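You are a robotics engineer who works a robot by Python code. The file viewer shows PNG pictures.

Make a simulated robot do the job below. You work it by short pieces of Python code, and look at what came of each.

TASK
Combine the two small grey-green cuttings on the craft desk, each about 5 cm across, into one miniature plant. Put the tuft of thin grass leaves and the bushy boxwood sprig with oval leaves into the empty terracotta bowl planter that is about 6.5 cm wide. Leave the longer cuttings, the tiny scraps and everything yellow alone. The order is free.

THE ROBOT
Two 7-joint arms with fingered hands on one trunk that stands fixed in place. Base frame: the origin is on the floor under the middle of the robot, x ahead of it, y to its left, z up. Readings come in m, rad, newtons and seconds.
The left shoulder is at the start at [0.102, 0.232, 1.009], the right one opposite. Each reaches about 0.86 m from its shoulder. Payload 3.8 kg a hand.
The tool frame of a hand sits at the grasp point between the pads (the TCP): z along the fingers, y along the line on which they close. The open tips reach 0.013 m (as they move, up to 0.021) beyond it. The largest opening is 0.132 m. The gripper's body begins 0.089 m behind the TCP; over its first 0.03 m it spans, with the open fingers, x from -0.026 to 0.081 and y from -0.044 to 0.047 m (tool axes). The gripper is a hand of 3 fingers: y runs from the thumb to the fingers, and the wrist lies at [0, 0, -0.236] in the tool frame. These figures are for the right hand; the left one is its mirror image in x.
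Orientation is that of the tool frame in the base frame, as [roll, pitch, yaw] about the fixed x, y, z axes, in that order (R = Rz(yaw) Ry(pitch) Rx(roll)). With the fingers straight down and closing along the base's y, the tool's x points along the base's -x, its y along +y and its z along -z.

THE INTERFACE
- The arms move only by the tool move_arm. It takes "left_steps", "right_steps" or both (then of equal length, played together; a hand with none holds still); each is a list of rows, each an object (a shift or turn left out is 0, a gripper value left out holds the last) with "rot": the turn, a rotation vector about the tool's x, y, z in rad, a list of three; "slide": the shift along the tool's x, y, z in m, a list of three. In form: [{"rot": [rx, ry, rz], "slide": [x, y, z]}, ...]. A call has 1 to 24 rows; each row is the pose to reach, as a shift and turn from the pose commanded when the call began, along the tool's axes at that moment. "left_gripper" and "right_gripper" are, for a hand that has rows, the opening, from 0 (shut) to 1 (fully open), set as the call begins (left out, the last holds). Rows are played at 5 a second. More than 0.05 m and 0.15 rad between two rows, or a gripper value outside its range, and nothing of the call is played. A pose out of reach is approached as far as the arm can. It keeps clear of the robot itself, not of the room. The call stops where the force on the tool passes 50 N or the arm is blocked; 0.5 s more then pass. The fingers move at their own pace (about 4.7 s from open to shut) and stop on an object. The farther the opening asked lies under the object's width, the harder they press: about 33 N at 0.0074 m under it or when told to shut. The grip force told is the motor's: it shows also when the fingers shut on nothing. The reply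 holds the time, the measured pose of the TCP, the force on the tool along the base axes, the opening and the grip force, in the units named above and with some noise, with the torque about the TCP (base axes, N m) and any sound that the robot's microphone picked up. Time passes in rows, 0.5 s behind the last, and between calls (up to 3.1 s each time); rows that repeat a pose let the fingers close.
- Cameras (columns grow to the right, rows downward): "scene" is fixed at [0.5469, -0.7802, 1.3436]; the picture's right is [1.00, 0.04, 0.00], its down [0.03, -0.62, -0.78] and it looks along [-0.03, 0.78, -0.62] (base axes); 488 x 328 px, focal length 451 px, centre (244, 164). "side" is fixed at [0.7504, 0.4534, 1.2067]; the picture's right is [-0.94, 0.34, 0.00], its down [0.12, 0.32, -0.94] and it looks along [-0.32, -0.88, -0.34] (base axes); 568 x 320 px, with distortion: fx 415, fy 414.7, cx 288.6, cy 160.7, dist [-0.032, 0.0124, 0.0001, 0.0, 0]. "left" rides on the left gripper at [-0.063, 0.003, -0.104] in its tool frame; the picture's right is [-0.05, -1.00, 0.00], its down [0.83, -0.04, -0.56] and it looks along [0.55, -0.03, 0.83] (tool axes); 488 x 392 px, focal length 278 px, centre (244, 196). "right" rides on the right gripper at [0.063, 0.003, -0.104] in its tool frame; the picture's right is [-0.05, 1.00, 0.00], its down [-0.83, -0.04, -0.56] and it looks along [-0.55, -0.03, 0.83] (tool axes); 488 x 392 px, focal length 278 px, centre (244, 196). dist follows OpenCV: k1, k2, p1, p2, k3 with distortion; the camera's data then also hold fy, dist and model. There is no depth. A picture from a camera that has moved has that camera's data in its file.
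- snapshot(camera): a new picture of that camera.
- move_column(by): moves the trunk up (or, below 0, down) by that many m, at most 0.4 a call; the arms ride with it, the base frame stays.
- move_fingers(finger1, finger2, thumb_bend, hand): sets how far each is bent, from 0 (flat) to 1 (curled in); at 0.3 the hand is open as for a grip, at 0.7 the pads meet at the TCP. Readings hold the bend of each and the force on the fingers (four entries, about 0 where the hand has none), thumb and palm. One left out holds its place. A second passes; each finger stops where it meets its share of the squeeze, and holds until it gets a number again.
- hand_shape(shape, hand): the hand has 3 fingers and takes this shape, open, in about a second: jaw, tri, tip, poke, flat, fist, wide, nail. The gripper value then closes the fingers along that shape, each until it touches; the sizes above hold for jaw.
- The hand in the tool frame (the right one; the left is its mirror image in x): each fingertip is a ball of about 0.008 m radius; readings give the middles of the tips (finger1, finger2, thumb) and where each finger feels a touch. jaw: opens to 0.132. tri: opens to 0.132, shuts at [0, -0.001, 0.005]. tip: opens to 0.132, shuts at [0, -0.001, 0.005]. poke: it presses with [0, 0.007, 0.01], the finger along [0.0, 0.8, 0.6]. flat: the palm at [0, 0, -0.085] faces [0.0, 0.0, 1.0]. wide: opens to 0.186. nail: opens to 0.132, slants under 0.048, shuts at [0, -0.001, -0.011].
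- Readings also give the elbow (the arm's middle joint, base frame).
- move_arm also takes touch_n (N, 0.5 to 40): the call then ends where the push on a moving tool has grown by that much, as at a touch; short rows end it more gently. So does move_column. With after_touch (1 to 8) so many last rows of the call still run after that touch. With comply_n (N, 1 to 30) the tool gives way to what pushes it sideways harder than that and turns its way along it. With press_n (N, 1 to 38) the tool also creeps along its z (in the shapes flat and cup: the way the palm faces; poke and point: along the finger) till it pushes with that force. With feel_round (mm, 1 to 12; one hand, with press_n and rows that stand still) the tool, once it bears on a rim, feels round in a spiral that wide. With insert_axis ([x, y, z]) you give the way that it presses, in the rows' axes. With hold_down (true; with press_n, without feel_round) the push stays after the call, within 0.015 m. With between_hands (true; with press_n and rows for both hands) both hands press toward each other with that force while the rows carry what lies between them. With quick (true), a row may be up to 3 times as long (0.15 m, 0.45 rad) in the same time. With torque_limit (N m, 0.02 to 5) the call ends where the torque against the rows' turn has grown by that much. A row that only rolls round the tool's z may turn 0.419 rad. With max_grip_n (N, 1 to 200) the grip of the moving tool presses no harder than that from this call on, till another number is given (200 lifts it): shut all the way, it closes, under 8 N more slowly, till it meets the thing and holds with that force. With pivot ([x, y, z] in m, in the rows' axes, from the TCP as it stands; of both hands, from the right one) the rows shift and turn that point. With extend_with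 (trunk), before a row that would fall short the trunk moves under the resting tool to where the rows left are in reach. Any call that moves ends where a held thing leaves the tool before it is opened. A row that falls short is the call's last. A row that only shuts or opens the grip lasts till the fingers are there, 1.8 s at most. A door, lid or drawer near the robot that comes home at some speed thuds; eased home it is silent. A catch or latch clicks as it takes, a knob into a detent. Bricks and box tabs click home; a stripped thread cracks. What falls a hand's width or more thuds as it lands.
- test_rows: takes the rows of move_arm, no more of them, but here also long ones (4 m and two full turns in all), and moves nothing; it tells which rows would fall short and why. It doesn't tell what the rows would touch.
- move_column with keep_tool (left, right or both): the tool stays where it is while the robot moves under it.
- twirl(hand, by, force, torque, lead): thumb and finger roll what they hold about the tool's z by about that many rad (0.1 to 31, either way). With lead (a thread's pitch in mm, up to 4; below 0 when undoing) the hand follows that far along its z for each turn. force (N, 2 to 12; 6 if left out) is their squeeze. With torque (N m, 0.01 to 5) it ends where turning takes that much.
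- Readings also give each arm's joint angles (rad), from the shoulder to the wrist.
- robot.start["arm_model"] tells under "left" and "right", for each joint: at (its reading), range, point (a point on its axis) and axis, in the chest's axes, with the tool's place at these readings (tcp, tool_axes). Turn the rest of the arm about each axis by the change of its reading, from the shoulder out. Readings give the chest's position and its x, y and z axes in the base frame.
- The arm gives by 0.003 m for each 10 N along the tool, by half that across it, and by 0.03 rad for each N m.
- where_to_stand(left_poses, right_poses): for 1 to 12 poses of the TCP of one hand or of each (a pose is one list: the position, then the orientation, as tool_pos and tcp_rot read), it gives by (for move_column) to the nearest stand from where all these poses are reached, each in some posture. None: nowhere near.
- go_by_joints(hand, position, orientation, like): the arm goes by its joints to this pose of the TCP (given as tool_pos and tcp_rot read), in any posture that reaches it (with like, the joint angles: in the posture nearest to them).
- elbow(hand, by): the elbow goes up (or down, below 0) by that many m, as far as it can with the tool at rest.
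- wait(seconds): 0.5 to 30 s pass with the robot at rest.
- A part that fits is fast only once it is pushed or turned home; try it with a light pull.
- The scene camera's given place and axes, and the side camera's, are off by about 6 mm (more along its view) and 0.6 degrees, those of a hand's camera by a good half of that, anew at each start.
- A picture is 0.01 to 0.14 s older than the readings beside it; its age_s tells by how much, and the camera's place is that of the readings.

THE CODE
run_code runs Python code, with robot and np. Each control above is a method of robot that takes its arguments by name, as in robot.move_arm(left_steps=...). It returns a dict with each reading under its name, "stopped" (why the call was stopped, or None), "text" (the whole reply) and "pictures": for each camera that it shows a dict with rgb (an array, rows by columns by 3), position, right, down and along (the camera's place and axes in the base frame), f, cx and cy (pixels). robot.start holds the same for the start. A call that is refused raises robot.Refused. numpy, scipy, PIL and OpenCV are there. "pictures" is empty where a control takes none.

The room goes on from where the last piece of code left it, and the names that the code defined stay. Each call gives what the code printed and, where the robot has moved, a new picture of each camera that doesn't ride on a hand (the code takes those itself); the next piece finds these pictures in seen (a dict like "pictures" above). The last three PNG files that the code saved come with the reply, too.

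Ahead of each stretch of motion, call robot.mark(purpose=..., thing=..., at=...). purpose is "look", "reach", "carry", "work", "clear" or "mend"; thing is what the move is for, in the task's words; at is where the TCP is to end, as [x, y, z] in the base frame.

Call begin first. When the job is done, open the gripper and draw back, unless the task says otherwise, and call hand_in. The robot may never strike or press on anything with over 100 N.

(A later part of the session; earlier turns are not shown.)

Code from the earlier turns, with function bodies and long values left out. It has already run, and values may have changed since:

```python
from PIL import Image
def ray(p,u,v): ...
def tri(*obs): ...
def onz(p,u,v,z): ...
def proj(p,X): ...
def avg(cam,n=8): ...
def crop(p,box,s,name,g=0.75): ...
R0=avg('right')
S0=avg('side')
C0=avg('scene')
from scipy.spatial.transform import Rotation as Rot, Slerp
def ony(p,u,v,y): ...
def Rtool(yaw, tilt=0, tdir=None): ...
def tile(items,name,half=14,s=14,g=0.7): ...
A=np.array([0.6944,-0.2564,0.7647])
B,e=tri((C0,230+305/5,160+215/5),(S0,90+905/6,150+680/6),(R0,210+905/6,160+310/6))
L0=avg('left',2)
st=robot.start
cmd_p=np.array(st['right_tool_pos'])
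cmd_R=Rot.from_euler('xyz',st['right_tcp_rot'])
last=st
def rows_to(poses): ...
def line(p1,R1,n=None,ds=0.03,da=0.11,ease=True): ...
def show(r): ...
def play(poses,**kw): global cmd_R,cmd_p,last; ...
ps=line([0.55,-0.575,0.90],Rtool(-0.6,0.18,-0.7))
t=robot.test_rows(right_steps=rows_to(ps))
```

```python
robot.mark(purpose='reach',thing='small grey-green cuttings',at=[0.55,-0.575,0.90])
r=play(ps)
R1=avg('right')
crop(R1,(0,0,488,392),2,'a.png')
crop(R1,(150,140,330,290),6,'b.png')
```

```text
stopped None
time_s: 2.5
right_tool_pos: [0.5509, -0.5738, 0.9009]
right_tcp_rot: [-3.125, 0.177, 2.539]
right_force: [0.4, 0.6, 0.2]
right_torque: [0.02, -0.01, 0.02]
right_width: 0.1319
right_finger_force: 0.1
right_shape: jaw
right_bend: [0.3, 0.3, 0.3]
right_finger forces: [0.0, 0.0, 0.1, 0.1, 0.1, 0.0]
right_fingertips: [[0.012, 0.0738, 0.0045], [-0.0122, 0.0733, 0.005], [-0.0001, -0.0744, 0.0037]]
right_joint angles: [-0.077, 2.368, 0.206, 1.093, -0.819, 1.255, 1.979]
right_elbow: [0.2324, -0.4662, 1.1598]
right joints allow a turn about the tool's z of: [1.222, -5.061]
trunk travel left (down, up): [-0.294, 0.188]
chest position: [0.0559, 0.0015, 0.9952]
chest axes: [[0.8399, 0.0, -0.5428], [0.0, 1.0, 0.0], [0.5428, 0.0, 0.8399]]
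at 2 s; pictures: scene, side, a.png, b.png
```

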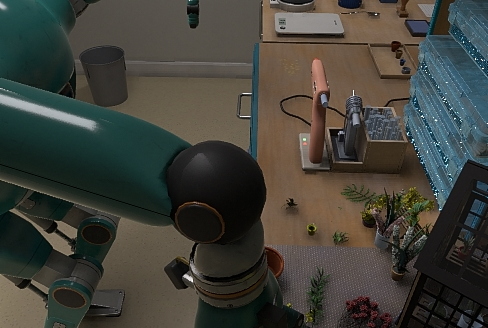

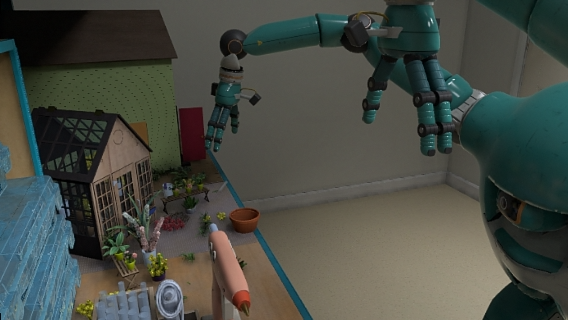

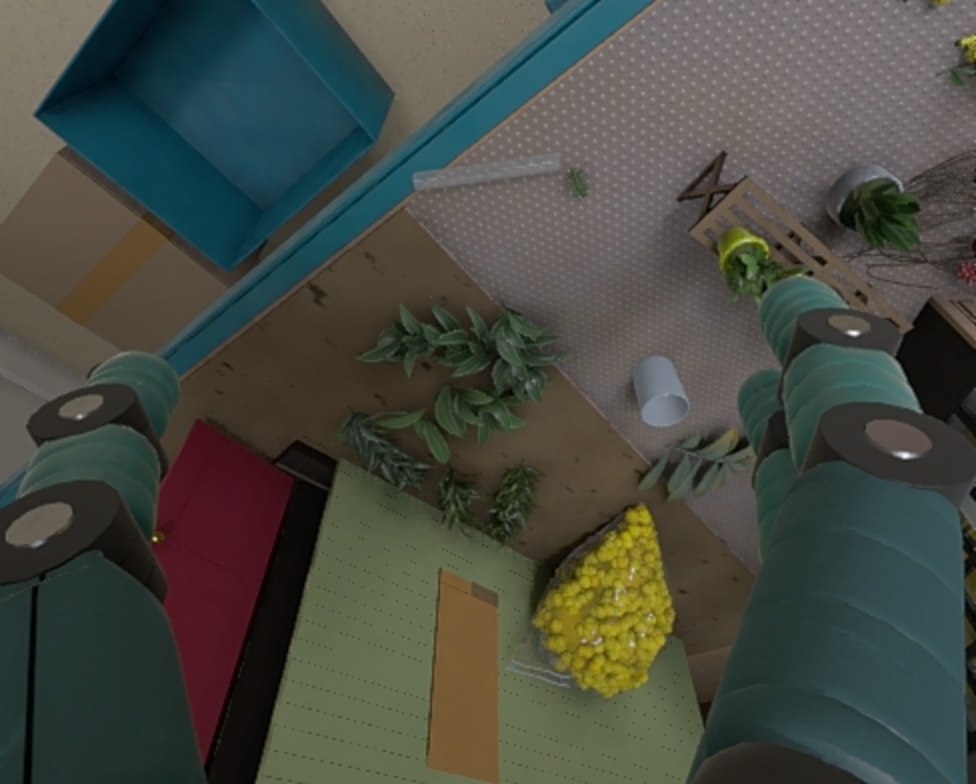

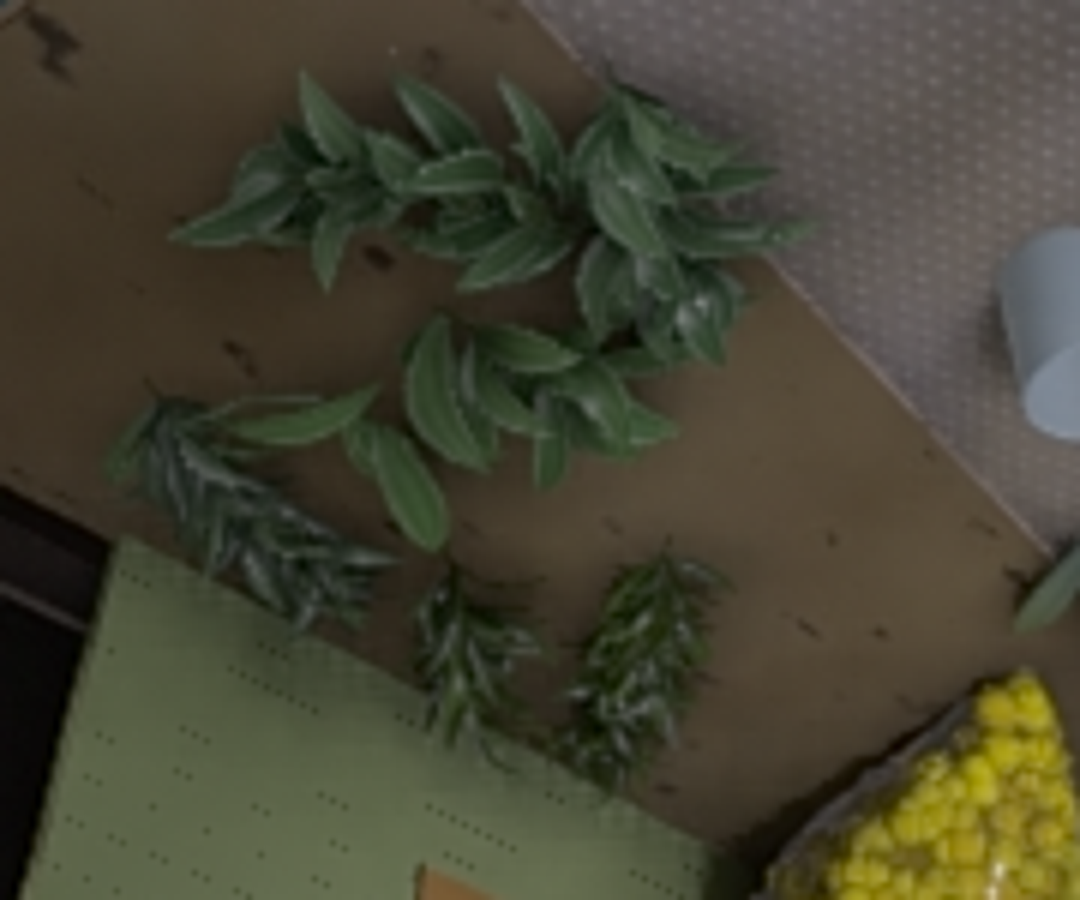

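```python
def q(u,v,z=0.765):return onz(R1,150+u/6,140+v/6,z)
for n,a,b in [('long1',(170,238),(812,230)),('long1 wo clump',(170,238),(580,230)),('clump',(615,85),(720,362)),('clump w',(575,250),(812,230)),('long2',(110,470),(678,430)),('ros1',(150,400),(385,600)),('ros2',(450,560),(480,760)),('ros3',(675,545),(590,795))]:
    print(n,q(*a),q(*b),np.linalg.norm(q(*a)-q(*b)).round(3))
print('scrap',tri((R1,578/2,182/2),(R0,60+595/7,170+255/7)))
print('benchfoot',tri((R1,724/2,153/2),(R0,60+835/7,170+325/7)))
print('spot',tri((R1,150+831/6,140+539/6),(R0,60+404/7,170+707/7)))
print('spot',tri((R1,150+880/6,140+633/6),(R0,60+409/7,170+791/7)))
print('glint',tri((R1,150+695/6,140+308/6),(R0,60+368/7,170+520/7)))
crop(R1,(220,145,300,225),13,'a.png',0.6)
crop(R1,(160,195,280,280),9,'b.png',0.6)
crop(R1,(300,60,488,270),5,'c.png',0.6)
```

```text
long1 [ 0.5974 -0.7021  0.765 ] [ 0.6655 -0.6091  0.765 ] 0.115
long1 wo clump [ 0.5974 -0.7021  0.765 ] [ 0.6405 -0.6421  0.765 ] 0.074
clump [ 0.6189 -0.6185  0.765 ] [ 0.6832 -0.6408  0.765 ] 0.068
clump w [ 0.6437 -0.6457  0.765 ] [ 0.6655 -0.6091  0.765 ] 0.043
long2 [ 0.6336 -0.7586  0.765 ] [ 0.6941 -0.6582  0.765 ] 0.117
ros1 [ 0.6242 -0.7364  0.765 ] [ 0.7006 -0.7426  0.765 ] 0.077
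ros2 [ 0.6984 -0.7217  0.765 ] [ 0.7643 -0.7676  0.765 ] 0.08
ros3 [ 0.7236 -0.6795  0.765 ] [ 0.7941 -0.7554  0.765 ] 0.104
scrap (array([ 0.5853, -0.555 ,  0.7693]), [0.0015, 0.0015])
benchfoot (array([ 0.6137, -0.503 ,  0.7631]), [0.0015, 0.0015])
spot (array([ 0.7553, -0.6579,  0.7548]), [0.0012, 0.0012])
spot (array([ 0.791 , -0.6665,  0.7561]), [0.0012, 0.0012])
glint (array([ 0.659 , -0.6295,  0.7787]), [0.0013, 0.0013])
at 2 s; pictures: a.png, b.png, c.png
```

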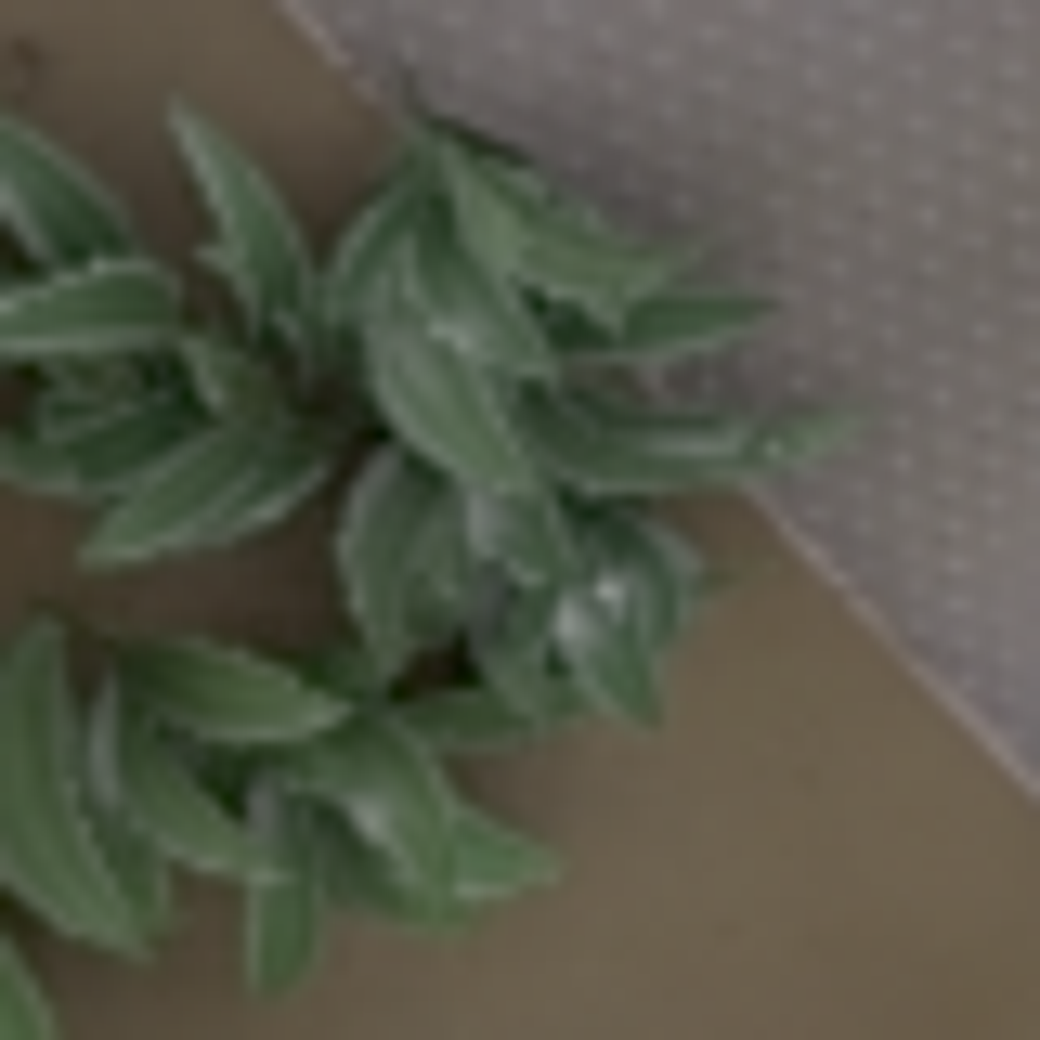

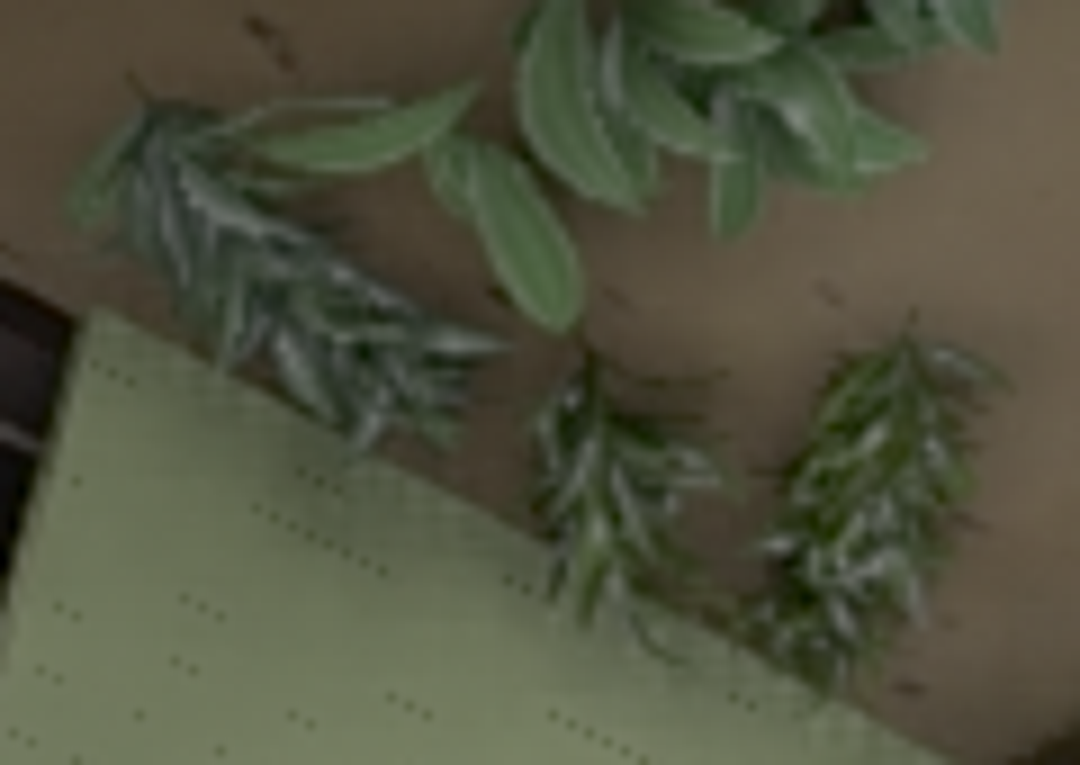

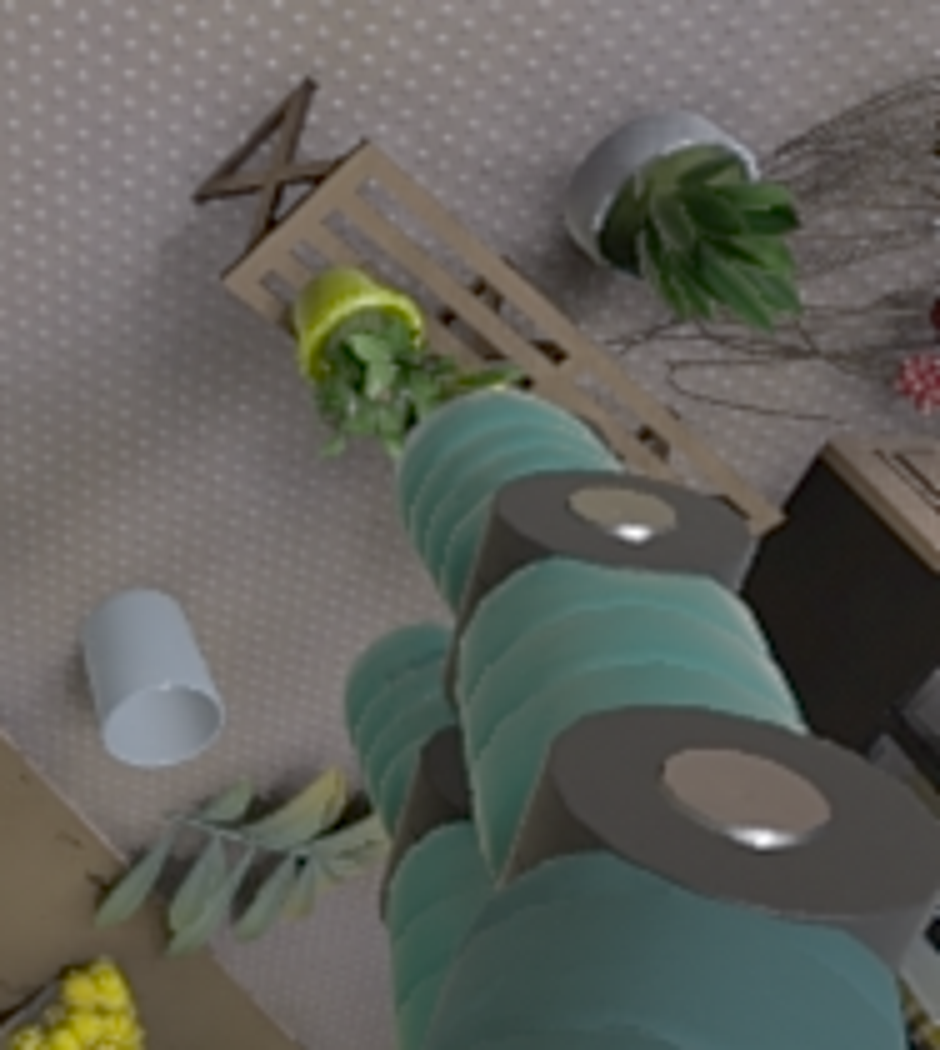

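```python
print('glue stick end',tri((C0,230+378/4,418/4),(S0,90+737/6,150+445/6)))
print('gun rear',tri((C0,230+370/4,370/4),(S0,90+765/6,150+495/6)))
ps=line([0.598,-0.21,0.865],Rtool(0,0.0))
t=robot.test_rows(right_steps=rows_to(ps));print(t['text'],len(ps))
if 'every row is in reach' in t['text']:
    robot.mark(purpose='reach',thing='the two small cuttings near the bowl',at=[0.598,-0.21,0.865])
    r=play(ps,right_gripper=0.5)
    R2=avg('right')
    crop(R2,(0,0,488,392),2,'a.png')
    tile([[(R2,A),(R2,B)]],'b.png',36,9,0.6)
```

```text
glue stick end (array([ 0.6684, -0.0749,  0.9208]), [0.005, 0.005])
gun rear (array([ 0.6677, -0.0406,  0.9257]), [0.0052, 0.0052])
right hand would fall short: row 11, 12, 13 (row 11: joint 2 at its end (1 is at the shoulder); short by 0.026 m and 0.052 rad; another posture of the arm reaches the last pose; with extend_with the robot looks for a place from which the rows are in reach)
right fingertips at the last pose, as now bent (base frame): [[0.587, -0.135, 0.86], [0.611, -0.135, 0.86], [0.599, -0.284, 0.861]] 13
at 2 s; pictures: scene, side
```

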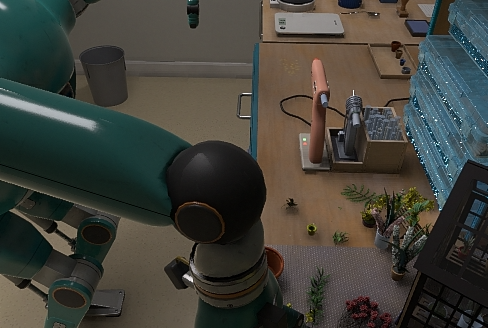

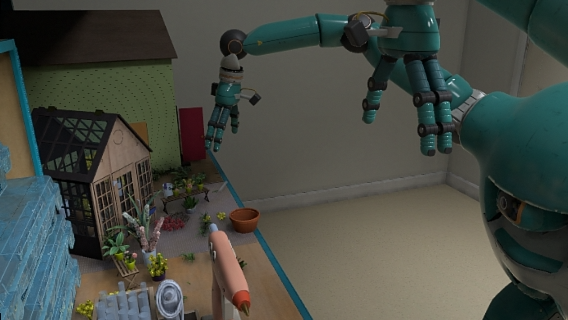

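```python
from scipy.optimize import least_squares
M=robot.start['arm_model']['right']
q0=np.array(M['at']);rng=np.array(M['range']);PT=np.array(M['point']);AX=np.array(M['axis'])
def fk(qq,r=None):
    r=r or last
    cp=np.array(r['chest position']);cR=np.array(r['chest axes']).T
    Rm=np.eye(3);tt=np.zeros(3);pts=[]
    for i in range(7):
        pts.append(Rm@PT[i]+tt)
        Ri=Rot.from_rotvec(AX[i]/np.linalg.norm(AX[i])*(qq[i]-q0[i])).as_matrix()
        tt=tt+Rm@(PT[i]-Ri@PT[i]);Rm=Rm@Ri
    return cp+cR@(Rm@np.array(M['tcp'])+tt),Rot.from_matrix(cR@Rm@np.array(M['tool_axes']).T),[cp+cR@p for p in pts]
qn=np.array(last['right_joint angles'])
p,R,pts=fk(qn);print(p,R.as_euler('xyz'),pts[3])
def ik(p,R,qs,w=0.01,m=0.1):
    def f(qq):
        a,b,_=fk(qq);return np.r_[(a-p)*3,(b*R.inv()).as_rotvec(),w*(qq-qs)]
    s=least_squares(f,np.clip(qs,rng[:,0]+m+1e-3,rng[:,1]-m-1e-3),bounds=(rng[:,0]+m,rng[:,1]-m))
    return s.x,np.linalg.norm(s.fun[:6])
for p in ([0.598,-0.21,0.865],[0.611,-0.19,0.772],[0.694,-0.258,0.772],[0.562,-0.339,0.81],[0.68,-0.26,0.83]):
    print(p)
    for q3 in (-1.2,-0.8,-0.4,0,0.2,0.6,1.0):
        qs=qn.copy();qs[2]=q3
        x,e=ik(np.array(p),Rtool(0),qs,w=np.array([1,1,8,1,1,1,1])*0.003)
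        print('  ',x.round(2),round(e,4),fk(x)[2][3])
```

```text
[ 0.5503 -0.5731  0.9002] [-3.1241  0.1778  2.5398] [ 0.232  -0.4631  1.158 ]
[0.598, -0.21, 0.865]
   [-0.79  2.47  1.54  1.54 -1.27  1.45  2.32] 0.1817 [ 0.3015 -0.4366  1.0943]
   [-0.8   2.47  1.54  1.54 -1.27  1.45  2.32] 0.1817 [ 0.3016 -0.4367  1.0938]
   [-0.8   2.47  1.55  1.54 -1.28  1.45  2.32] 0.1817 [ 0.3017 -0.4368  1.0934]
   [-0.8   2.47  1.55  1.54 -1.28  1.46  2.32] 0.1816 [ 0.3018 -0.4369  1.0929]
   [-0.81  2.47  1.56  1.54 -1.28  1.46  2.32] 0.1816 [ 0.3018 -0.4369  1.0927]
   [-0.81  2.47  1.56  1.54 -1.28  1.46  2.32] 0.1816 [ 0.3019 -0.437   1.0922]
   [-0.81  2.47  1.56  1.54 -1.28  1.46  2.32] 0.1816 [ 0.302  -0.4371  1.0918]
[0.611, -0.19, 0.772]
   [-0.98  2.47  1.55  1.62 -1.39  1.26  2.37] 0.2514 [ 0.3057 -0.4443  1.0617]
   [-0.98  2.47  1.55  1.62 -1.39  1.26  2.37] 0.2513 [ 0.3057 -0.4444  1.0613]
   [-0.98  2.47  1.56  1.62 -1.39  1.26  2.37] 0.2513 [ 0.3057 -0.4445  1.061 ]
   [-0.99  2.47  1.56  1.62 -1.39  1.26  2.37] 0.2513 [ 0.3057 -0.4446  1.0607]
   [-0.99  2.47  1.56  1.62 -1.39  1.26  2.37] 0.2513 [ 0.3057 -0.4446  1.0605]
   [-0.99  2.47  1.56  1.62 -1.39  1.26  2.37] 0.2513 [ 0.3058 -0.4447  1.0602]
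   [-0.99  2.47  1.57  1.62 -1.39  1.26  2.37] 0.2513 [ 0.3058 -0.4448  1.0599]
[0.694, -0.258, 0.772]
   [-1.02  2.47  1.55  1.38 -1.37  1.23  2.12] 0.3326 [ 0.3058 -0.4461  1.0549]
   [-1.02  2.47  1.55  1.38 -1.37  1.23  2.12] 0.3326 [ 0.3058 -0.4461  1.0547]
   [-1.02  2.47  1.56  1.38 -1.37  1.23  2.12] 0.3326 [ 0.3058 -0.4462  1.0544]
   [-1.02  2.47  1.56  1.38 -1.37  1.23  2.12] 0.3326 [ 0.3058 -0.4463  1.0541]
   [-1.02  2.47  1.56  1.38 -1.37  1.24  2.12] 0.3326 [ 0.3058 -0.4463  1.054 ]
   [-1.03  2.47  1.56  1.38 -1.38  1.24  2.12] 0.3326 [ 0.3058 -0.4464  1.0538]
   [-1.03  2.47  1.57  1.38 -1.38  1.24  2.12] 0.3326 [ 0.3058 -0.4464  1.0535]
[0.562, -0.339, 0.81]
   [-0.51  2.47  0.87  1.43 -1.01  1.24  1.99] 0.0067 [ 0.2873 -0.4348  1.1261]
   [-0.51  2.47  0.88  1.43 -1.02  1.25  1.99] 0.0055 [ 0.2876 -0.4348  1.1254]
   [-0.52  2.47  0.89  1.43 -1.02  1.25  1.99] 0.0043 [ 0.288  -0.4348  1.1248]
   [-0.52  2.47  0.89  1.43 -1.02  1.25  1.99] 0.003 [ 0.2883 -0.4349  1.1241]
   [-0.52  2.47  0.9   1.42 -1.02  1.26  2.  ] 0.0024 [ 0.2885 -0.4349  1.1237]
   [-0.53  2.47  0.9   1.42 -1.03  1.26  2.  ] 0.0011 [ 0.2889 -0.4349  1.123 ]
   [-0.58  2.45  0.99  1.42 -1.07  1.29  2.01] 0.0 [ 0.289  -0.4398  1.115 ]
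[0.68, -0.26, 0.83]
   [-0.91  2.47  1.55  1.36 -1.32  1.35  2.12] 0.2888 [ 0.3049 -0.4413  1.0738]
   [-0.91  2.47  1.55  1.36 -1.33  1.35  2.12] 0.2887 [ 0.3049 -0.4414  1.0735]
   [-0.92  2.47  1.55  1.36 -1.33  1.35  2.12] 0.2887 [ 0.3049 -0.4415  1.0732]
   [-0.92  2.47  1.56  1.36 -1.33  1.35  2.12] 0.2887 [ 0.3049 -0.4415  1.0729]
   [-0.92  2.47  1.56  1.36 -1.33  1.35  2.12] 0.2887 [ 0.305  -0.4416  1.0728]
   [-0.92  2.47  1.56  1.36 -1.33  1.36  2.12] 0.2887 [ 0.305  -0.4417  1.0725]
   [-0.92  2.47  1.57  1.36 -1.33  1.36  2.12] 0.2887 [ 0.305  -0.4417  1.0722]
at 2 s; pictures: none, as the robot has not moved
```

```python
g=np.random.default_rng(0)
for p in ([0.598,-0.21,0.865],[0.611,-0.19,0.772],[0.694,-0.258,0.772],[0.562,-0.339,0.81],[0.55,-0.575,0.90]):
    print(p);sol=[]
    R=Rtool(0) if p[1]>-0.5 else cmd_R
    for k in range(60):
        qs=g.uniform(rng[:,0],rng[:,1])
        x,e=ik(np.array(p),R,qs,w=0.001,m=0.03)
        if e<0.003: sol.append(x)
    sol.sort(key=lambda x:x[0])
    for x in sol:
        if x[5]>0: print('  ',x.round(2),fk(x)[2][3])
```

```text
[0.598, -0.21, 0.865]
   [ 1.86  1.   -0.76  1.43 -1.7   1.98  2.38] [ 0.387  -0.3885  0.9872]
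   [ 1.86  1.   -0.76  1.43 -1.7   1.98  2.38] [ 0.387  -0.3885  0.9872]
   [ 1.86  1.   -0.76  1.43 -1.7   1.98  2.38] [ 0.387  -0.3885  0.9872]
   [ 2.13  1.13 -1.25  1.44 -1.42  1.71  2.38] [ 0.3734 -0.402   1.0555]
   [ 2.21 -0.21  1.39  1.44  1.72  1.98  0.85] [ 0.3716 -0.051   0.9877]
   [ 2.21 -0.21  1.39  1.44  1.72  1.98  0.85] [ 0.3716 -0.051   0.9877]
   [ 2.21 -0.21  1.39  1.44  1.72  1.98  0.85] [ 0.3716 -0.051   0.9877]
   [ 2.21 -0.21  1.39  1.44  1.72  1.98  0.85] [ 0.3716 -0.051   0.9877]
   [ 2.23 -0.22  1.42  1.44  1.7   1.96  0.85] [ 0.3707 -0.0494  0.9918]
   [ 2.26  1.15 -1.46  1.44 -1.33  1.61  2.36] [ 0.368  -0.4001  1.0821]
   [ 2.35 -0.22  1.61  1.44  1.57  1.84  0.84] [ 0.3643 -0.0409  1.0223]
   [ 2.64 -0.14  2.09  1.44  1.27  1.54  0.89] [ 0.3493 -0.0439  1.1014]
   [ 2.71 -0.1   2.22  1.43  1.18  1.46  0.92] [ 0.3456 -0.0512  1.1234]
   [ 2.86  0.93 -2.54  1.43 -0.66  1.13  2.05] [ 0.3413 -0.322   1.2062]
   [ 2.86  0.93 -2.54  1.43 -0.66  1.13  2.05] [ 0.3413 -0.322   1.2062]
[0.611, -0.19, 0.772]
   [ 1.63  0.8  -0.57  1.4  -2.01  1.98  2.31] [ 0.3873 -0.3576  0.9022]
   [ 1.63  0.8  -0.57  1.4  -2.01  1.98  2.31] [ 0.3873 -0.3576  0.9022]
   [ 1.77  0.94 -0.88  1.41 -1.76  1.78  2.38] [ 0.3879 -0.3807  0.9512]
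   [ 1.81  0.97 -0.96  1.41 -1.71  1.74  2.38] [ 0.3878 -0.3838  0.9631]
   [ 1.92 -0.25  1.17  1.41  2.02  1.98  1.  ] [ 0.3619 -0.0628  0.9025]
   [ 1.92 -0.25  1.17  1.41  2.02  1.98  1.  ] [ 0.3619 -0.0628  0.9025]
   [ 1.94 -0.25  1.2   1.41  1.99  1.96  0.99] [ 0.3616 -0.0599  0.9069]
   [ 1.96 -0.26  1.24  1.42  1.96  1.94  0.98] [ 0.3612 -0.0563  0.9128]
   [ 2.06  1.06 -1.4   1.42 -1.46  1.5   2.39] [ 0.3867 -0.3868  1.0266]
   [ 2.18  1.06 -1.6   1.42 -1.36  1.4   2.37] [ 0.3858 -0.3816  1.053 ]
   [ 2.2  -0.29  1.64  1.42  1.7   1.71  0.92] [ 0.3583 -0.0344  0.9715]
   [ 2.23 -0.29  1.68  1.42  1.68  1.69  0.92] [ 0.3581 -0.0335  0.977 ]
   [ 2.26 -0.28  1.74  1.42  1.65  1.65  0.91] [ 0.3579 -0.0323  0.9859]
   [ 2.32 -0.27  1.84  1.42  1.58  1.59  0.91] [ 0.3577 -0.0312  1.0023]
   [ 2.57 -0.15  2.29  1.41  1.28  1.32  0.95] [ 0.3583 -0.0447  1.075 ]
   [ 2.58  0.93 -2.31  1.41 -0.89  1.05  2.2 ] [ 0.3807 -0.3283  1.1398]
   [ 2.67  0.83 -2.52  1.4  -0.68  0.96  2.08] [ 0.3784 -0.2993  1.1612]
   [ 2.68 -0.03  2.54  1.4   1.06  1.15  1.02] [ 0.3601 -0.0678  1.1157]
   [ 2.68 -0.03  2.54  1.4   1.06  1.15  1.02] [ 0.3601 -0.0678  1.1157]
[0.694, -0.258, 0.772]
   [ 1.74  0.57 -0.1   0.82 -2.65  1.98  1.73] [ 0.4116 -0.288   0.9147]
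   [ 1.74  0.57 -0.1   0.82 -2.65  1.98  1.73] [ 0.4116 -0.288   0.9147]
   [ 1.74  0.58 -0.14  0.82 -2.61  1.97  1.74] [ 0.4115 -0.2913  0.9163]
   [ 1.83  0.78 -0.71  0.82 -2.03  1.79  1.91] [ 0.409  -0.3309  0.9549]
   [1.84 0.25 0.72 0.82 2.65 1.98 1.33] [ 0.4151 -0.2047  0.9147]
   [1.84 0.25 0.72 0.82 2.65 1.98 1.33] [ 0.4151 -0.2046  0.9147]
   [1.84 0.25 0.72 0.82 2.65 1.98 1.33] [ 0.4151 -0.2046  0.9147]
   [2.04 0.12 1.34 0.83 2.01 1.78 1.14] [ 0.4162 -0.1596  0.9579]
   [ 2.09  0.9  -1.46  0.83 -1.42  1.52  1.95] [ 0.4073 -0.3422  1.0197]
   [2.11 0.11 1.53 0.83 1.83 1.7  1.11] [ 0.4162 -0.152   0.9762]
   [2.12 0.11 1.55 0.83 1.82 1.7  1.11] [ 0.4162 -0.1516  0.9776]
   [ 2.28  0.88 -1.97  0.83 -1.02  1.34  1.89] [ 0.4075 -0.326   1.0604]
   [2.28 0.14 1.98 0.83 1.43 1.52 1.1 ] [ 0.4158 -0.149   1.0207]
   [2.32 0.16 2.1  0.83 1.31 1.46 1.11] [ 0.4156 -0.1518  1.033 ]
   [ 2.32  0.86 -2.11  0.83 -0.9   1.3   1.86] [ 0.4077 -0.3186  1.0699]
   [ 2.44  0.75 -2.54  0.82 -0.5   1.19  1.72] [ 0.4089 -0.2875  1.0937]
   [ 2.44  0.75 -2.54  0.82 -0.5   1.19  1.72] [ 0.4089 -0.2875  1.0937]
   [2.44 0.29 2.54 0.82 0.87 1.29 1.2 ] [ 0.4142 -0.174   1.0723]
   [2.44 0.29 2.54 0.82 0.87 1.29 1.2 ] [ 0.4142 -0.174   1.0723]
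   [2.44 0.29 2.54 0.82 0.87 1.29 1.2 ] [ 0.4142 -0.174   1.0723]
[0.562, -0.339, 0.81]
   [-0.48  2.49  0.82  1.42 -0.98  1.23  1.97] [ 0.2896 -0.4287  1.1309]
   [-0.42  2.52  0.72  1.42 -0.91  1.19  1.95] [ 0.2901 -0.4207  1.1403]
   [-0.4   2.54  0.68  1.43 -0.88  1.17  1.93] [ 0.2905 -0.4169  1.1444]
   [-0.4   2.54  0.68  1.43 -0.88  1.17  1.93] [ 0.2905 -0.4169  1.1444]
   [ 1.45  1.2  -0.43  1.58 -1.79  1.98  2.16] [ 0.3172 -0.4693  0.9345]
   [ 1.45  1.2  -0.43  1.58 -1.79  1.98  2.16] [ 0.3172 -0.4693  0.9345]
   [ 1.48  1.24 -0.5   1.59 -1.74  1.93  2.17] [ 0.3149 -0.4738  0.9455]
   [ 1.49  1.25 -0.53  1.59 -1.72  1.91  2.18] [ 0.3139 -0.4756  0.9505]
   [ 1.71  1.4  -0.91  1.6  -1.54  1.71  2.19] [ 0.3052 -0.4861  1.0039]
   [ 1.71  1.4  -0.91  1.6  -1.54  1.71  2.19] [ 0.3052 -0.4861  1.004 ]
   [ 1.73  1.4  -0.95  1.6  -1.53  1.7   2.19] [ 0.3047 -0.4863  1.0079]
   [ 2.    1.46 -1.34  1.61 -1.41  1.54  2.18] [ 0.3006 -0.4842  1.0497]
   [ 2.01 -0.04  1.35  1.61  1.81  1.98  0.53] [ 0.3983 -0.1148  0.9351]
   [ 2.01 -0.04  1.35  1.61  1.81  1.98  0.53] [ 0.3983 -0.1148  0.9351]
   [ 2.01 -0.04  1.35  1.61  1.81  1.98  0.53] [ 0.3983 -0.1148  0.9351]
   [ 2.01 -0.04  1.35  1.61  1.81  1.98  0.53] [ 0.3983 -0.1148  0.9351]
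   [ 2.01 -0.04  1.35  1.61  1.81  1.98  0.53] [ 0.3983 -0.1148  0.9351]
   [ 2.01 -0.04  1.35  1.61  1.81  1.98  0.53] [ 0.3983 -0.1148  0.9351]
   [ 2.05 -0.05  1.41  1.61  1.76  1.93  0.52] [ 0.3983 -0.1095  0.9465]
   [ 2.24  1.47 -1.68  1.61 -1.31  1.43  2.15] [ 0.2991 -0.4771  1.0813]
   [2.51 0.03 2.06 1.6  1.32 1.42 0.53] [ 0.3878 -0.0987  1.0833]
   [2.55 0.05 2.13 1.6  1.27 1.37 0.55] [ 0.3855 -0.1031  1.0978]
   [2.8  0.3  2.54 1.59 0.86 1.03 0.75] [ 0.3656 -0.1589  1.1821]
   [2.8  0.3  2.54 1.59 0.86 1.03 0.75] [ 0.3656 -0.1589  1.1821]
   [2.8  0.3  2.54 1.59 0.86 1.03 0.75] [ 0.3656 -0.1589  1.1821]
[0.55, -0.575, 0.9]
   [-0.06  2.54 -0.11  1.09 -0.47  1.14  1.81] [ 0.248  -0.4283  1.182 ]
   [-0.06  2.54 -0.11  1.09 -0.47  1.14  1.81] [ 0.248  -0.4283  1.182 ]
   [-0.06  2.54 -0.11  1.09 -0.47  1.14  1.81] [ 0.248  -0.4283  1.182 ]
   [-0.06  2.54 -0.11  1.09 -0.47  1.14  1.81] [ 0.248  -0.4283  1.182 ]
   [-0.06  2.54 -0.11  1.09 -0.47  1.14  1.81] [ 0.248  -0.4283  1.182 ]
   [-0.06  2.52 -0.08  1.09 -0.5   1.15  1.83] [ 0.2463 -0.4315  1.1804]
   [-0.06  2.44  0.05  1.09 -0.67  1.2   1.91] [ 0.2381 -0.4485  1.17  ]
   [ 1.35  1.45 -0.11  1.22 -2.    1.98  2.1 ] [ 0.2595 -0.5172  0.9848]
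   [ 1.89  1.72 -1.11  1.25 -1.54  1.64  2.17] [ 0.227  -0.5239  1.0666]
   [ 1.97  1.73 -1.22  1.25 -1.52  1.62  2.17] [ 0.2259 -0.5232  1.0716]
   [1.98 0.59 1.23 1.25 2.02 1.98 0.94] [ 0.4177 -0.3089  0.983 ]
   [2.17 0.55 1.47 1.25 1.72 1.77 0.87] [ 0.4216 -0.2827  1.0328]
   [2.21 0.54 1.52 1.25 1.67 1.73 0.87] [ 0.421  -0.2794  1.0426]
   [2.69 0.67 2.13 1.24 0.93 1.2  1.01] [ 0.3729 -0.2895  1.1748]
   [ 2.94  1.66 -2.49  1.23 -1.24  1.38  2.13] [ 0.2219 -0.5037  1.1331]
at 2 s; pictures: none, as the robot has not moved
```

```python
for tgt,tilt in (([0.598,-0.21,0.87],0),([0.56,-0.21,0.89],0)):
  for like in ([1.9,1.0,-0.85,1.43,-1.65,1.9,2.38],[2.13,1.13,-1.25,1.44,-1.42,1.71,2.38],[2.5,1.13,-1.9,1.44,-1.1,1.4,2.3]):
    x,e=ik(np.array(tgt),Rtool(0,tilt),np.array(like),w=0.002,m=0.03)
    print(tgt,x.round(2),e)
    for t in np.linspace(0,1,9):
        p,R,pts=fk(qn+(x-qn)*t);print('   ',p,R.apply([0,0,1]),'elbow',pts[3],'wrist',pts[5])
```

```text
[0.598, -0.21, 0.87] [ 1.91  1.03 -0.85  1.43 -1.64  1.94  2.38] 1.8093108261028785e-07
    [ 0.5503 -0.5731  0.9002] [ 0.1359 -0.1145 -0.9841] elbow [ 0.232  -0.4631  1.158 ] wrist [ 0.5183 -0.546   1.1328]
    [ 0.504  -0.6113  0.8986] [ 0.1326 -0.0532 -0.9897] elbow [ 0.1907 -0.4995  1.1406] wrist [ 0.4728 -0.5988  1.1326]
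    [ 0.475  -0.6186  0.8679] [ 0.113   0.0473 -0.9925] elbow [ 0.1672 -0.5279  1.1035] wrist [ 0.4484 -0.6298  1.1025]
    [ 0.4703 -0.5943  0.8259] [ 0.0754  0.1601 -0.9842] elbow [ 0.1666 -0.5444  1.0563] wrist [ 0.4525 -0.6322  1.0586]
    [ 0.4878 -0.5422  0.7903] [ 0.0187  0.2519 -0.9676] elbow [ 0.1898 -0.5459  1.01  ] wrist [ 0.4834 -0.6018  1.019 ]
    [ 0.5191 -0.4694  0.7737] [-0.0475  0.2913 -0.9554] elbow [ 0.2324 -0.5307  0.9753] wrist [ 0.5304 -0.5382  0.9996]
    [ 0.5537 -0.3845  0.7822] [-0.0968  0.2592 -0.961 ] elbow [ 0.2864 -0.4987  0.9603] wrist [ 0.5766 -0.4458  1.0093]
    [ 0.5822 -0.296   0.8156] [-0.092   0.1554 -0.9836] elbow [ 0.341  -0.4514  0.9693] wrist [ 0.604  -0.3327  1.048 ]
    [ 0.598 -0.21   0.87 ] [ 0.  0. -1.] elbow [ 0.3851 -0.3922  1.002 ] wrist [ 0.598  -0.21    1.1064]
[0.598, -0.21, 0.87] [ 2.14  1.13 -1.25  1.43 -1.42  1.72  2.38] 1.1593532863955442e-07
    [ 0.5503 -0.5731  0.9002] [ 0.1359 -0.1145 -0.9841] elbow [ 0.232  -0.4631  1.158 ] wrist [ 0.5183 -0.546   1.1328]
    [ 0.5056 -0.6146  0.9011] [ 0.151  -0.0566 -0.9869] elbow [ 0.1896 -0.4979  1.1442] wrist [ 0.47   -0.6012  1.1343]
    [ 0.4788 -0.6224  0.8694] [ 0.1461  0.0485 -0.9881] elbow [ 0.1656 -0.5256  1.1101] wrist [ 0.4443 -0.6338  1.103 ]
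    [ 0.4777 -0.5951  0.8254] [ 0.1187  0.1723 -0.9779] elbow [ 0.1658 -0.5421  1.0663] wrist [ 0.4497 -0.6358  1.0565]
    [ 0.4988 -0.5372  0.7891] [ 0.0646  0.2775 -0.9586] elbow [ 0.1904 -0.5442  1.0251] wrist [ 0.4836 -0.6028  1.0156]
    [ 0.5312 -0.458   0.774 ] [-0.0078  0.3272 -0.9449] elbow [ 0.2341 -0.53    0.9978] wrist [ 0.5331 -0.5354  0.9973]
    [ 0.5631 -0.3699  0.7845] [-0.0701  0.2965 -0.9525] elbow [ 0.2872 -0.4999  0.9927] wrist [ 0.5797 -0.4399  1.0096]
    [ 0.5862 -0.2843  0.8181] [-0.0799  0.1812 -0.9802] elbow [ 0.3376 -0.4557  1.0133] wrist [ 0.6052 -0.3271  1.0498]
    [ 0.598 -0.21   0.87 ] [ 0.  0. -1.] elbow [ 0.3735 -0.4013  1.0575] wrist [ 0.598  -0.21    1.1064]
[0.598, -0.21, 0.87] [ 2.53  1.13 -1.89  1.43 -1.11  1.43  2.28] 2.208844478903013e-07
    [ 0.5503 -0.5731  0.9002] [ 0.1359 -0.1145 -0.9841] elbow [ 0.232  -0.4631  1.158 ] wrist [ 0.5183 -0.546   1.1328]
    [ 0.5042 -0.6229  0.8995] [ 0.1775 -0.0488 -0.9829] elbow [ 0.1854 -0.4992  1.1452] wrist [ 0.4623 -0.6113  1.1318]
    [ 0.4799 -0.6294  0.8581] [ 0.1928  0.0785 -0.9781] elbow [ 0.1614 -0.5275  1.1089] wrist [ 0.4344 -0.648   1.0893]
    [ 0.4869 -0.5907  0.8045] [ 0.1749  0.2315 -0.957 ] elbow [ 0.1667 -0.5428  1.064 ] wrist [ 0.4456 -0.6454  1.0307]
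    [ 0.5166 -0.515   0.7655] [ 0.1144  0.3609 -0.9256] elbow [ 0.1995 -0.5412  1.0271] wrist [ 0.4896 -0.6003  0.9843]
    [ 0.5513 -0.4196  0.7551] [ 0.022   0.4184 -0.908 ] elbow [ 0.2501 -0.5216  1.0119] wrist [ 0.5462 -0.5185  0.9698]
    [ 0.5772 -0.326   0.7732] [-0.0618  0.3735 -0.9256] elbow [ 0.3035 -0.4857  1.0263] wrist [ 0.5919 -0.4143  0.9919]
    [ 0.5911 -0.2526  0.8126] [-0.0814  0.225  -0.971 ] elbow [ 0.3435 -0.4378  1.0702] wrist [ 0.6104 -0.3058  1.0421]
    [ 0.598 -0.21   0.87 ] [ 0.  0. -1.] elbow [ 0.3564 -0.3837  1.1363] wrist [ 0.598  -0.21    1.1064]
[0.56, -0.21, 0.89] [ 1.9   1.1  -0.8   1.59 -1.56  1.98  2.5 ] 2.2693373468058724e-06
    [ 0.5503 -0.5731  0.9002] [ 0.1359 -0.1145 -0.9841] elbow [ 0.232  -0.4631  1.158 ] wrist [ 0.5183 -0.546   1.1328]
    [ 0.5047 -0.6005  0.8981] [ 0.1227 -0.0413 -0.9916] elbow [ 0.1917 -0.4978  1.1427] wrist [ 0.4758 -0.5907  1.1325]
    [ 0.476  -0.5994  0.8714] [ 0.0966  0.0653 -0.9932] elbow [ 0.1679 -0.5254  1.1088] wrist [ 0.4532 -0.6149  1.1062]
    [ 0.4692 -0.5704  0.8363] [ 0.0547  0.1778 -0.9825] elbow [ 0.1656 -0.5424  1.0649] wrist [ 0.4564 -0.6124  1.0686]
    [ 0.4816 -0.5174  0.8081] [-0.004   0.2641 -0.9645] elbow [ 0.1858 -0.5459  1.0211] wrist [ 0.4826 -0.5798  1.0361]
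    [ 0.5052 -0.4473  0.7973] [-0.0685  0.2958 -0.9528] elbow [ 0.225  -0.5342  0.9875] wrist [ 0.5215 -0.5172  1.0225]
    [ 0.531  -0.3682  0.8082] [-0.1124  0.2573 -0.9598] elbow [ 0.2758 -0.5068  0.9718] wrist [ 0.5576 -0.429   1.0351]
    [ 0.551  -0.2873  0.8404] [-0.0995  0.1516 -0.9834] elbow [ 0.3287 -0.465   0.9787] wrist [ 0.5746 -0.3231  1.0728]
    [ 0.56 -0.21  0.89] [-0. -0. -1.] elbow [ 0.3731 -0.4114  1.0083] wrist [ 0.5601 -0.21    1.1264]
[0.56, -0.21, 0.89] [ 2.16  1.22 -1.22  1.6  -1.37  1.75  2.48] 1.9475640705340586e-06
    [ 0.5503 -0.5731  0.9002] [ 0.1359 -0.1145 -0.9841] elbow [ 0.232  -0.4631  1.158 ] wrist [ 0.5183 -0.546   1.1328]
    [ 0.5069 -0.6046  0.9019] [ 0.1438 -0.0495 -0.9884] elbow [ 0.1903 -0.4958  1.1469] wrist [ 0.473  -0.5929  1.1355]
    [ 0.4807 -0.605   0.8751] [ 0.135   0.0583 -0.9891] elbow [ 0.1658 -0.5225  1.1165] wrist [ 0.4488 -0.6188  1.1089]
    [ 0.4777 -0.5738  0.8382] [ 0.1055  0.1805 -0.9779] elbow [ 0.1639 -0.5396  1.0765] wrist [ 0.4528 -0.6165  1.0693]
    [ 0.4938 -0.5155  0.8091] [ 0.0513  0.281  -0.9583] elbow [ 0.1851 -0.5438  1.0383] wrist [ 0.4817 -0.5819  1.0356]
    [ 0.5187 -0.439   0.7993] [-0.0185  0.3253 -0.9454] elbow [ 0.2247 -0.5333  1.0125] wrist [ 0.5231 -0.5159  1.0227]
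    [ 0.5417 -0.3559  0.8118] [-0.0762  0.2914 -0.9536] elbow [ 0.2741 -0.5081  1.0073] wrist [ 0.5598 -0.4248  1.0372]
    [ 0.556  -0.2769  0.8437] [-0.0814  0.1768 -0.9809] elbow [ 0.322  -0.4698  1.0262] wrist [ 0.5753 -0.3187  1.0755]
    [ 0.56 -0.21  0.89] [-0. -0. -1.] elbow [ 0.357  -0.4217  1.068 ] wrist [ 0.56   -0.21    1.1264]
[0.56, -0.21, 0.89] [ 2.6   1.22 -1.89  1.6  -1.11  1.45  2.37] 2.042733579238236e-06
    [ 0.5503 -0.5731  0.9002] [ 0.1359 -0.1145 -0.9841] elbow [ 0.232  -0.4631  1.158 ] wrist [ 0.5183 -0.546   1.1328]
    [ 0.5057 -0.6143  0.9021] [ 0.1732 -0.0473 -0.9838] elbow [ 0.1855 -0.497   1.1484] wrist [ 0.4648 -0.6031  1.1346]
    [ 0.4822 -0.615   0.8665] [ 0.1865  0.08   -0.9792] elbow [ 0.1604 -0.5246  1.116 ] wrist [ 0.4382 -0.6339  1.0979]
    [ 0.4876 -0.5734  0.8203] [ 0.1682  0.2309 -0.9583] elbow [ 0.1633 -0.5406  1.0748] wrist [ 0.4479 -0.628   1.0468]
    [ 0.5127 -0.4978  0.7884] [ 0.109   0.3568 -0.9278] elbow [ 0.1926 -0.5413  1.0408] wrist [ 0.487  -0.5821  1.0077]
    [ 0.5404 -0.4049  0.783 ] [ 0.0198  0.411  -0.9114] elbow [ 0.2391 -0.5255  1.0274] wrist [ 0.5358 -0.502   0.9984]
    [ 0.5577 -0.3153  0.8026] [-0.0597  0.3651 -0.9291] elbow [ 0.2884 -0.4947  1.0423] wrist [ 0.5719 -0.4016  1.0222]
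    [ 0.5623 -0.247   0.8396] [-0.0771  0.219  -0.9727] elbow [ 0.3247 -0.4527  1.0855] wrist [ 0.5806 -0.2987  1.0695]
    [ 0.56 -0.21  0.89] [-0.  0. -1.] elbow [ 0.3346 -0.4051  1.1497] wrist [ 0.5601 -0.21    1.1264]
at 2 s; pictures: none, as the robot has not moved
```

```python
res=[]
for x_ in (0.48,0.52,0.56,0.59):
 for y_ in (-0.22,-0.28,-0.35,-0.42):
  for z_ in (0.90,0.93,0.96,1.0):
   for q3 in (-0.8,-1.1,-1.4):
    like=np.array([2.0,1.2,q3,1.5,-1.42,1.8,2.38])
    x,e=ik(np.array([x_,y_,z_]),Rtool(0,0.05),like,w=np.array([1,1,6,1,1,1,1])*0.002,m=0.08)
    if e>0.003: continue
    path=np.array([fk(qn+(x-qn)*t)[0] for t in np.linspace(0,1,13)])
    L=np.linalg.norm(np.diff(path,axis=0),axis=1).sum()+np.linalg.norm(path[-1]-[0.598,-0.21,0.865])
    res.append((L,path[:,2].min(),[x_,y_,z_],x))
res=[r_ for r_ in res if r_[1]>0.856];res.sort(key=lambda a:a[0])
for r_ in res[:14]:print(round(r_[0],3),round(r_[1],3),r_[2],r_[3].round(2))
```

```text
0.49 0.885 [0.48, -0.42, 0.9] [ 1.67  1.8  -0.8   1.78 -1.32  1.73  2.06]
0.492 0.87 [0.48, -0.35, 0.9] [ 1.76  1.67 -0.8   1.9  -1.33  1.78  2.3 ]
0.498 0.9 [0.48, -0.42, 0.93] [ 1.76  1.78 -0.8   1.74 -1.31  1.82  2.06]
0.501 0.888 [0.48, -0.35, 0.93] [ 1.84  1.66 -0.8   1.85 -1.31  1.86  2.3 ]
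0.503 0.857 [0.52, -0.35, 0.9] [ 1.78  1.55 -0.8   1.74 -1.42  1.84  2.25]
0.508 0.868 [0.48, -0.35, 0.9] [ 2.    1.72 -1.1   1.91 -1.3   1.71  2.28]
0.51 0.872 [0.52, -0.42, 0.9] [ 1.72  1.66 -0.8   1.63 -1.42  1.8   2.03]
0.513 0.874 [0.52, -0.35, 0.93] [ 1.86  1.53 -0.8   1.69 -1.4   1.91  2.24]
0.513 0.881 [0.48, -0.42, 0.9] [ 1.93  1.83 -1.1   1.79 -1.31  1.69  2.05]
0.515 0.9 [0.48, -0.42, 0.96] [ 1.85  1.75 -0.8   1.69 -1.32  1.92  2.06]
0.516 0.885 [0.48, -0.35, 0.93] [ 2.08  1.7  -1.1   1.86 -1.27  1.78  2.28]
0.518 0.889 [0.52, -0.42, 0.93] [ 1.81  1.64 -0.8   1.58 -1.41  1.88  2.02]
0.52 0.9 [0.48, -0.42, 0.93] [ 2.02  1.81 -1.1   1.75 -1.29  1.78  2.05]
0.52 0.9 [0.48, -0.35, 0.96] [ 1.96  1.64 -0.85  1.8  -1.28  1.93  2.3 ]
at 2 s; pictures: none, as the robot has not moved
```

```python
tp=np.array([0.52,-0.35,0.93]);tR=Rtool(0,0.05)
x,e=ik(tp,tR,np.array([1.95,1.55,-0.95,1.7,-1.38,1.86,2.24]),w=0.002,m=0.08)
print(x,np.array([fk(qn+(x-qn)*t)[0] for t in np.linspace(0,1,9)]))
robot.mark(purpose='reach',thing='the two small cuttings near the bowl',at=tp.tolist())
r=robot.go_by_joints(hand='right',position=tp.tolist(),orientation=tR.as_euler('xyz').tolist(),like=x.tolist())
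last=r;show(r)
cmd_p=np.array(r['right_tool_pos']);cmd_R=Rot.from_euler('xyz',r['right_tcp_rot'])
if np.linalg.norm(cmd_p-tp)<0.003: cmd_p,cmd_R=tp,tR
R2=avg('right')
crop(R2,(0,0,488,392),2,'a.png')
tile([[(R2,A),(R2,B)]],'b.png',30,10,0.6)
```

```text
[ 1.9589  1.5626 -0.9381  1.6983 -1.3698  1.8594  2.2325] [[ 0.5503 -0.5731  0.9002]
 [ 0.5136 -0.5898  0.914 ]
 [ 0.4862 -0.5902  0.9091]
 [ 0.4723 -0.5739  0.8945]
 [ 0.4717 -0.5426  0.8799]
 [ 0.4811 -0.4998  0.8729]
 [ 0.4953 -0.4503  0.8782]
 [ 0.5096 -0.399   0.8973]
 [ 0.52   -0.35    0.93  ]]
stopped None
time_s: 6.9
right_tool_pos: [0.5198, -0.3481, 0.9305]
right_tcp_rot: [-3.141, 0.052, 3.139]
right_force: [0.2, 0.4, -0.3]
right_torque: [-0.02, 0.02, -0.03]
right_width: 0.1319
right_finger_force: 0.1
right_shape: jaw
right_bend: [0.3, 0.3, 0.3]
right_finger forces: [0.0, 0.1, 0.0, 0.1, 0.0, 0.0]
right_fingertips: [[0.012, 0.0738, 0.0045], [-0.0122, 0.0733, 0.005], [-0.0001, -0.0744, 0.0037]]
right_joint angles: [1.93, 1.553, -0.901, 1.703, -1.381, 1.869, 2.244]
right_elbow: [0.273, -0.5004, 1.0603]
trunk travel left (down, up): [-0.294, 0.188]
chest position: [0.0563, -0.0005, 0.9958]
chest axes: [[0.8402, 0.0, -0.5423], [0.0, 1.0, -0.0001], [0.5423, 0.0, 0.8402]]
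at 7 s; pictures: scene, side, a.png, b.png
```

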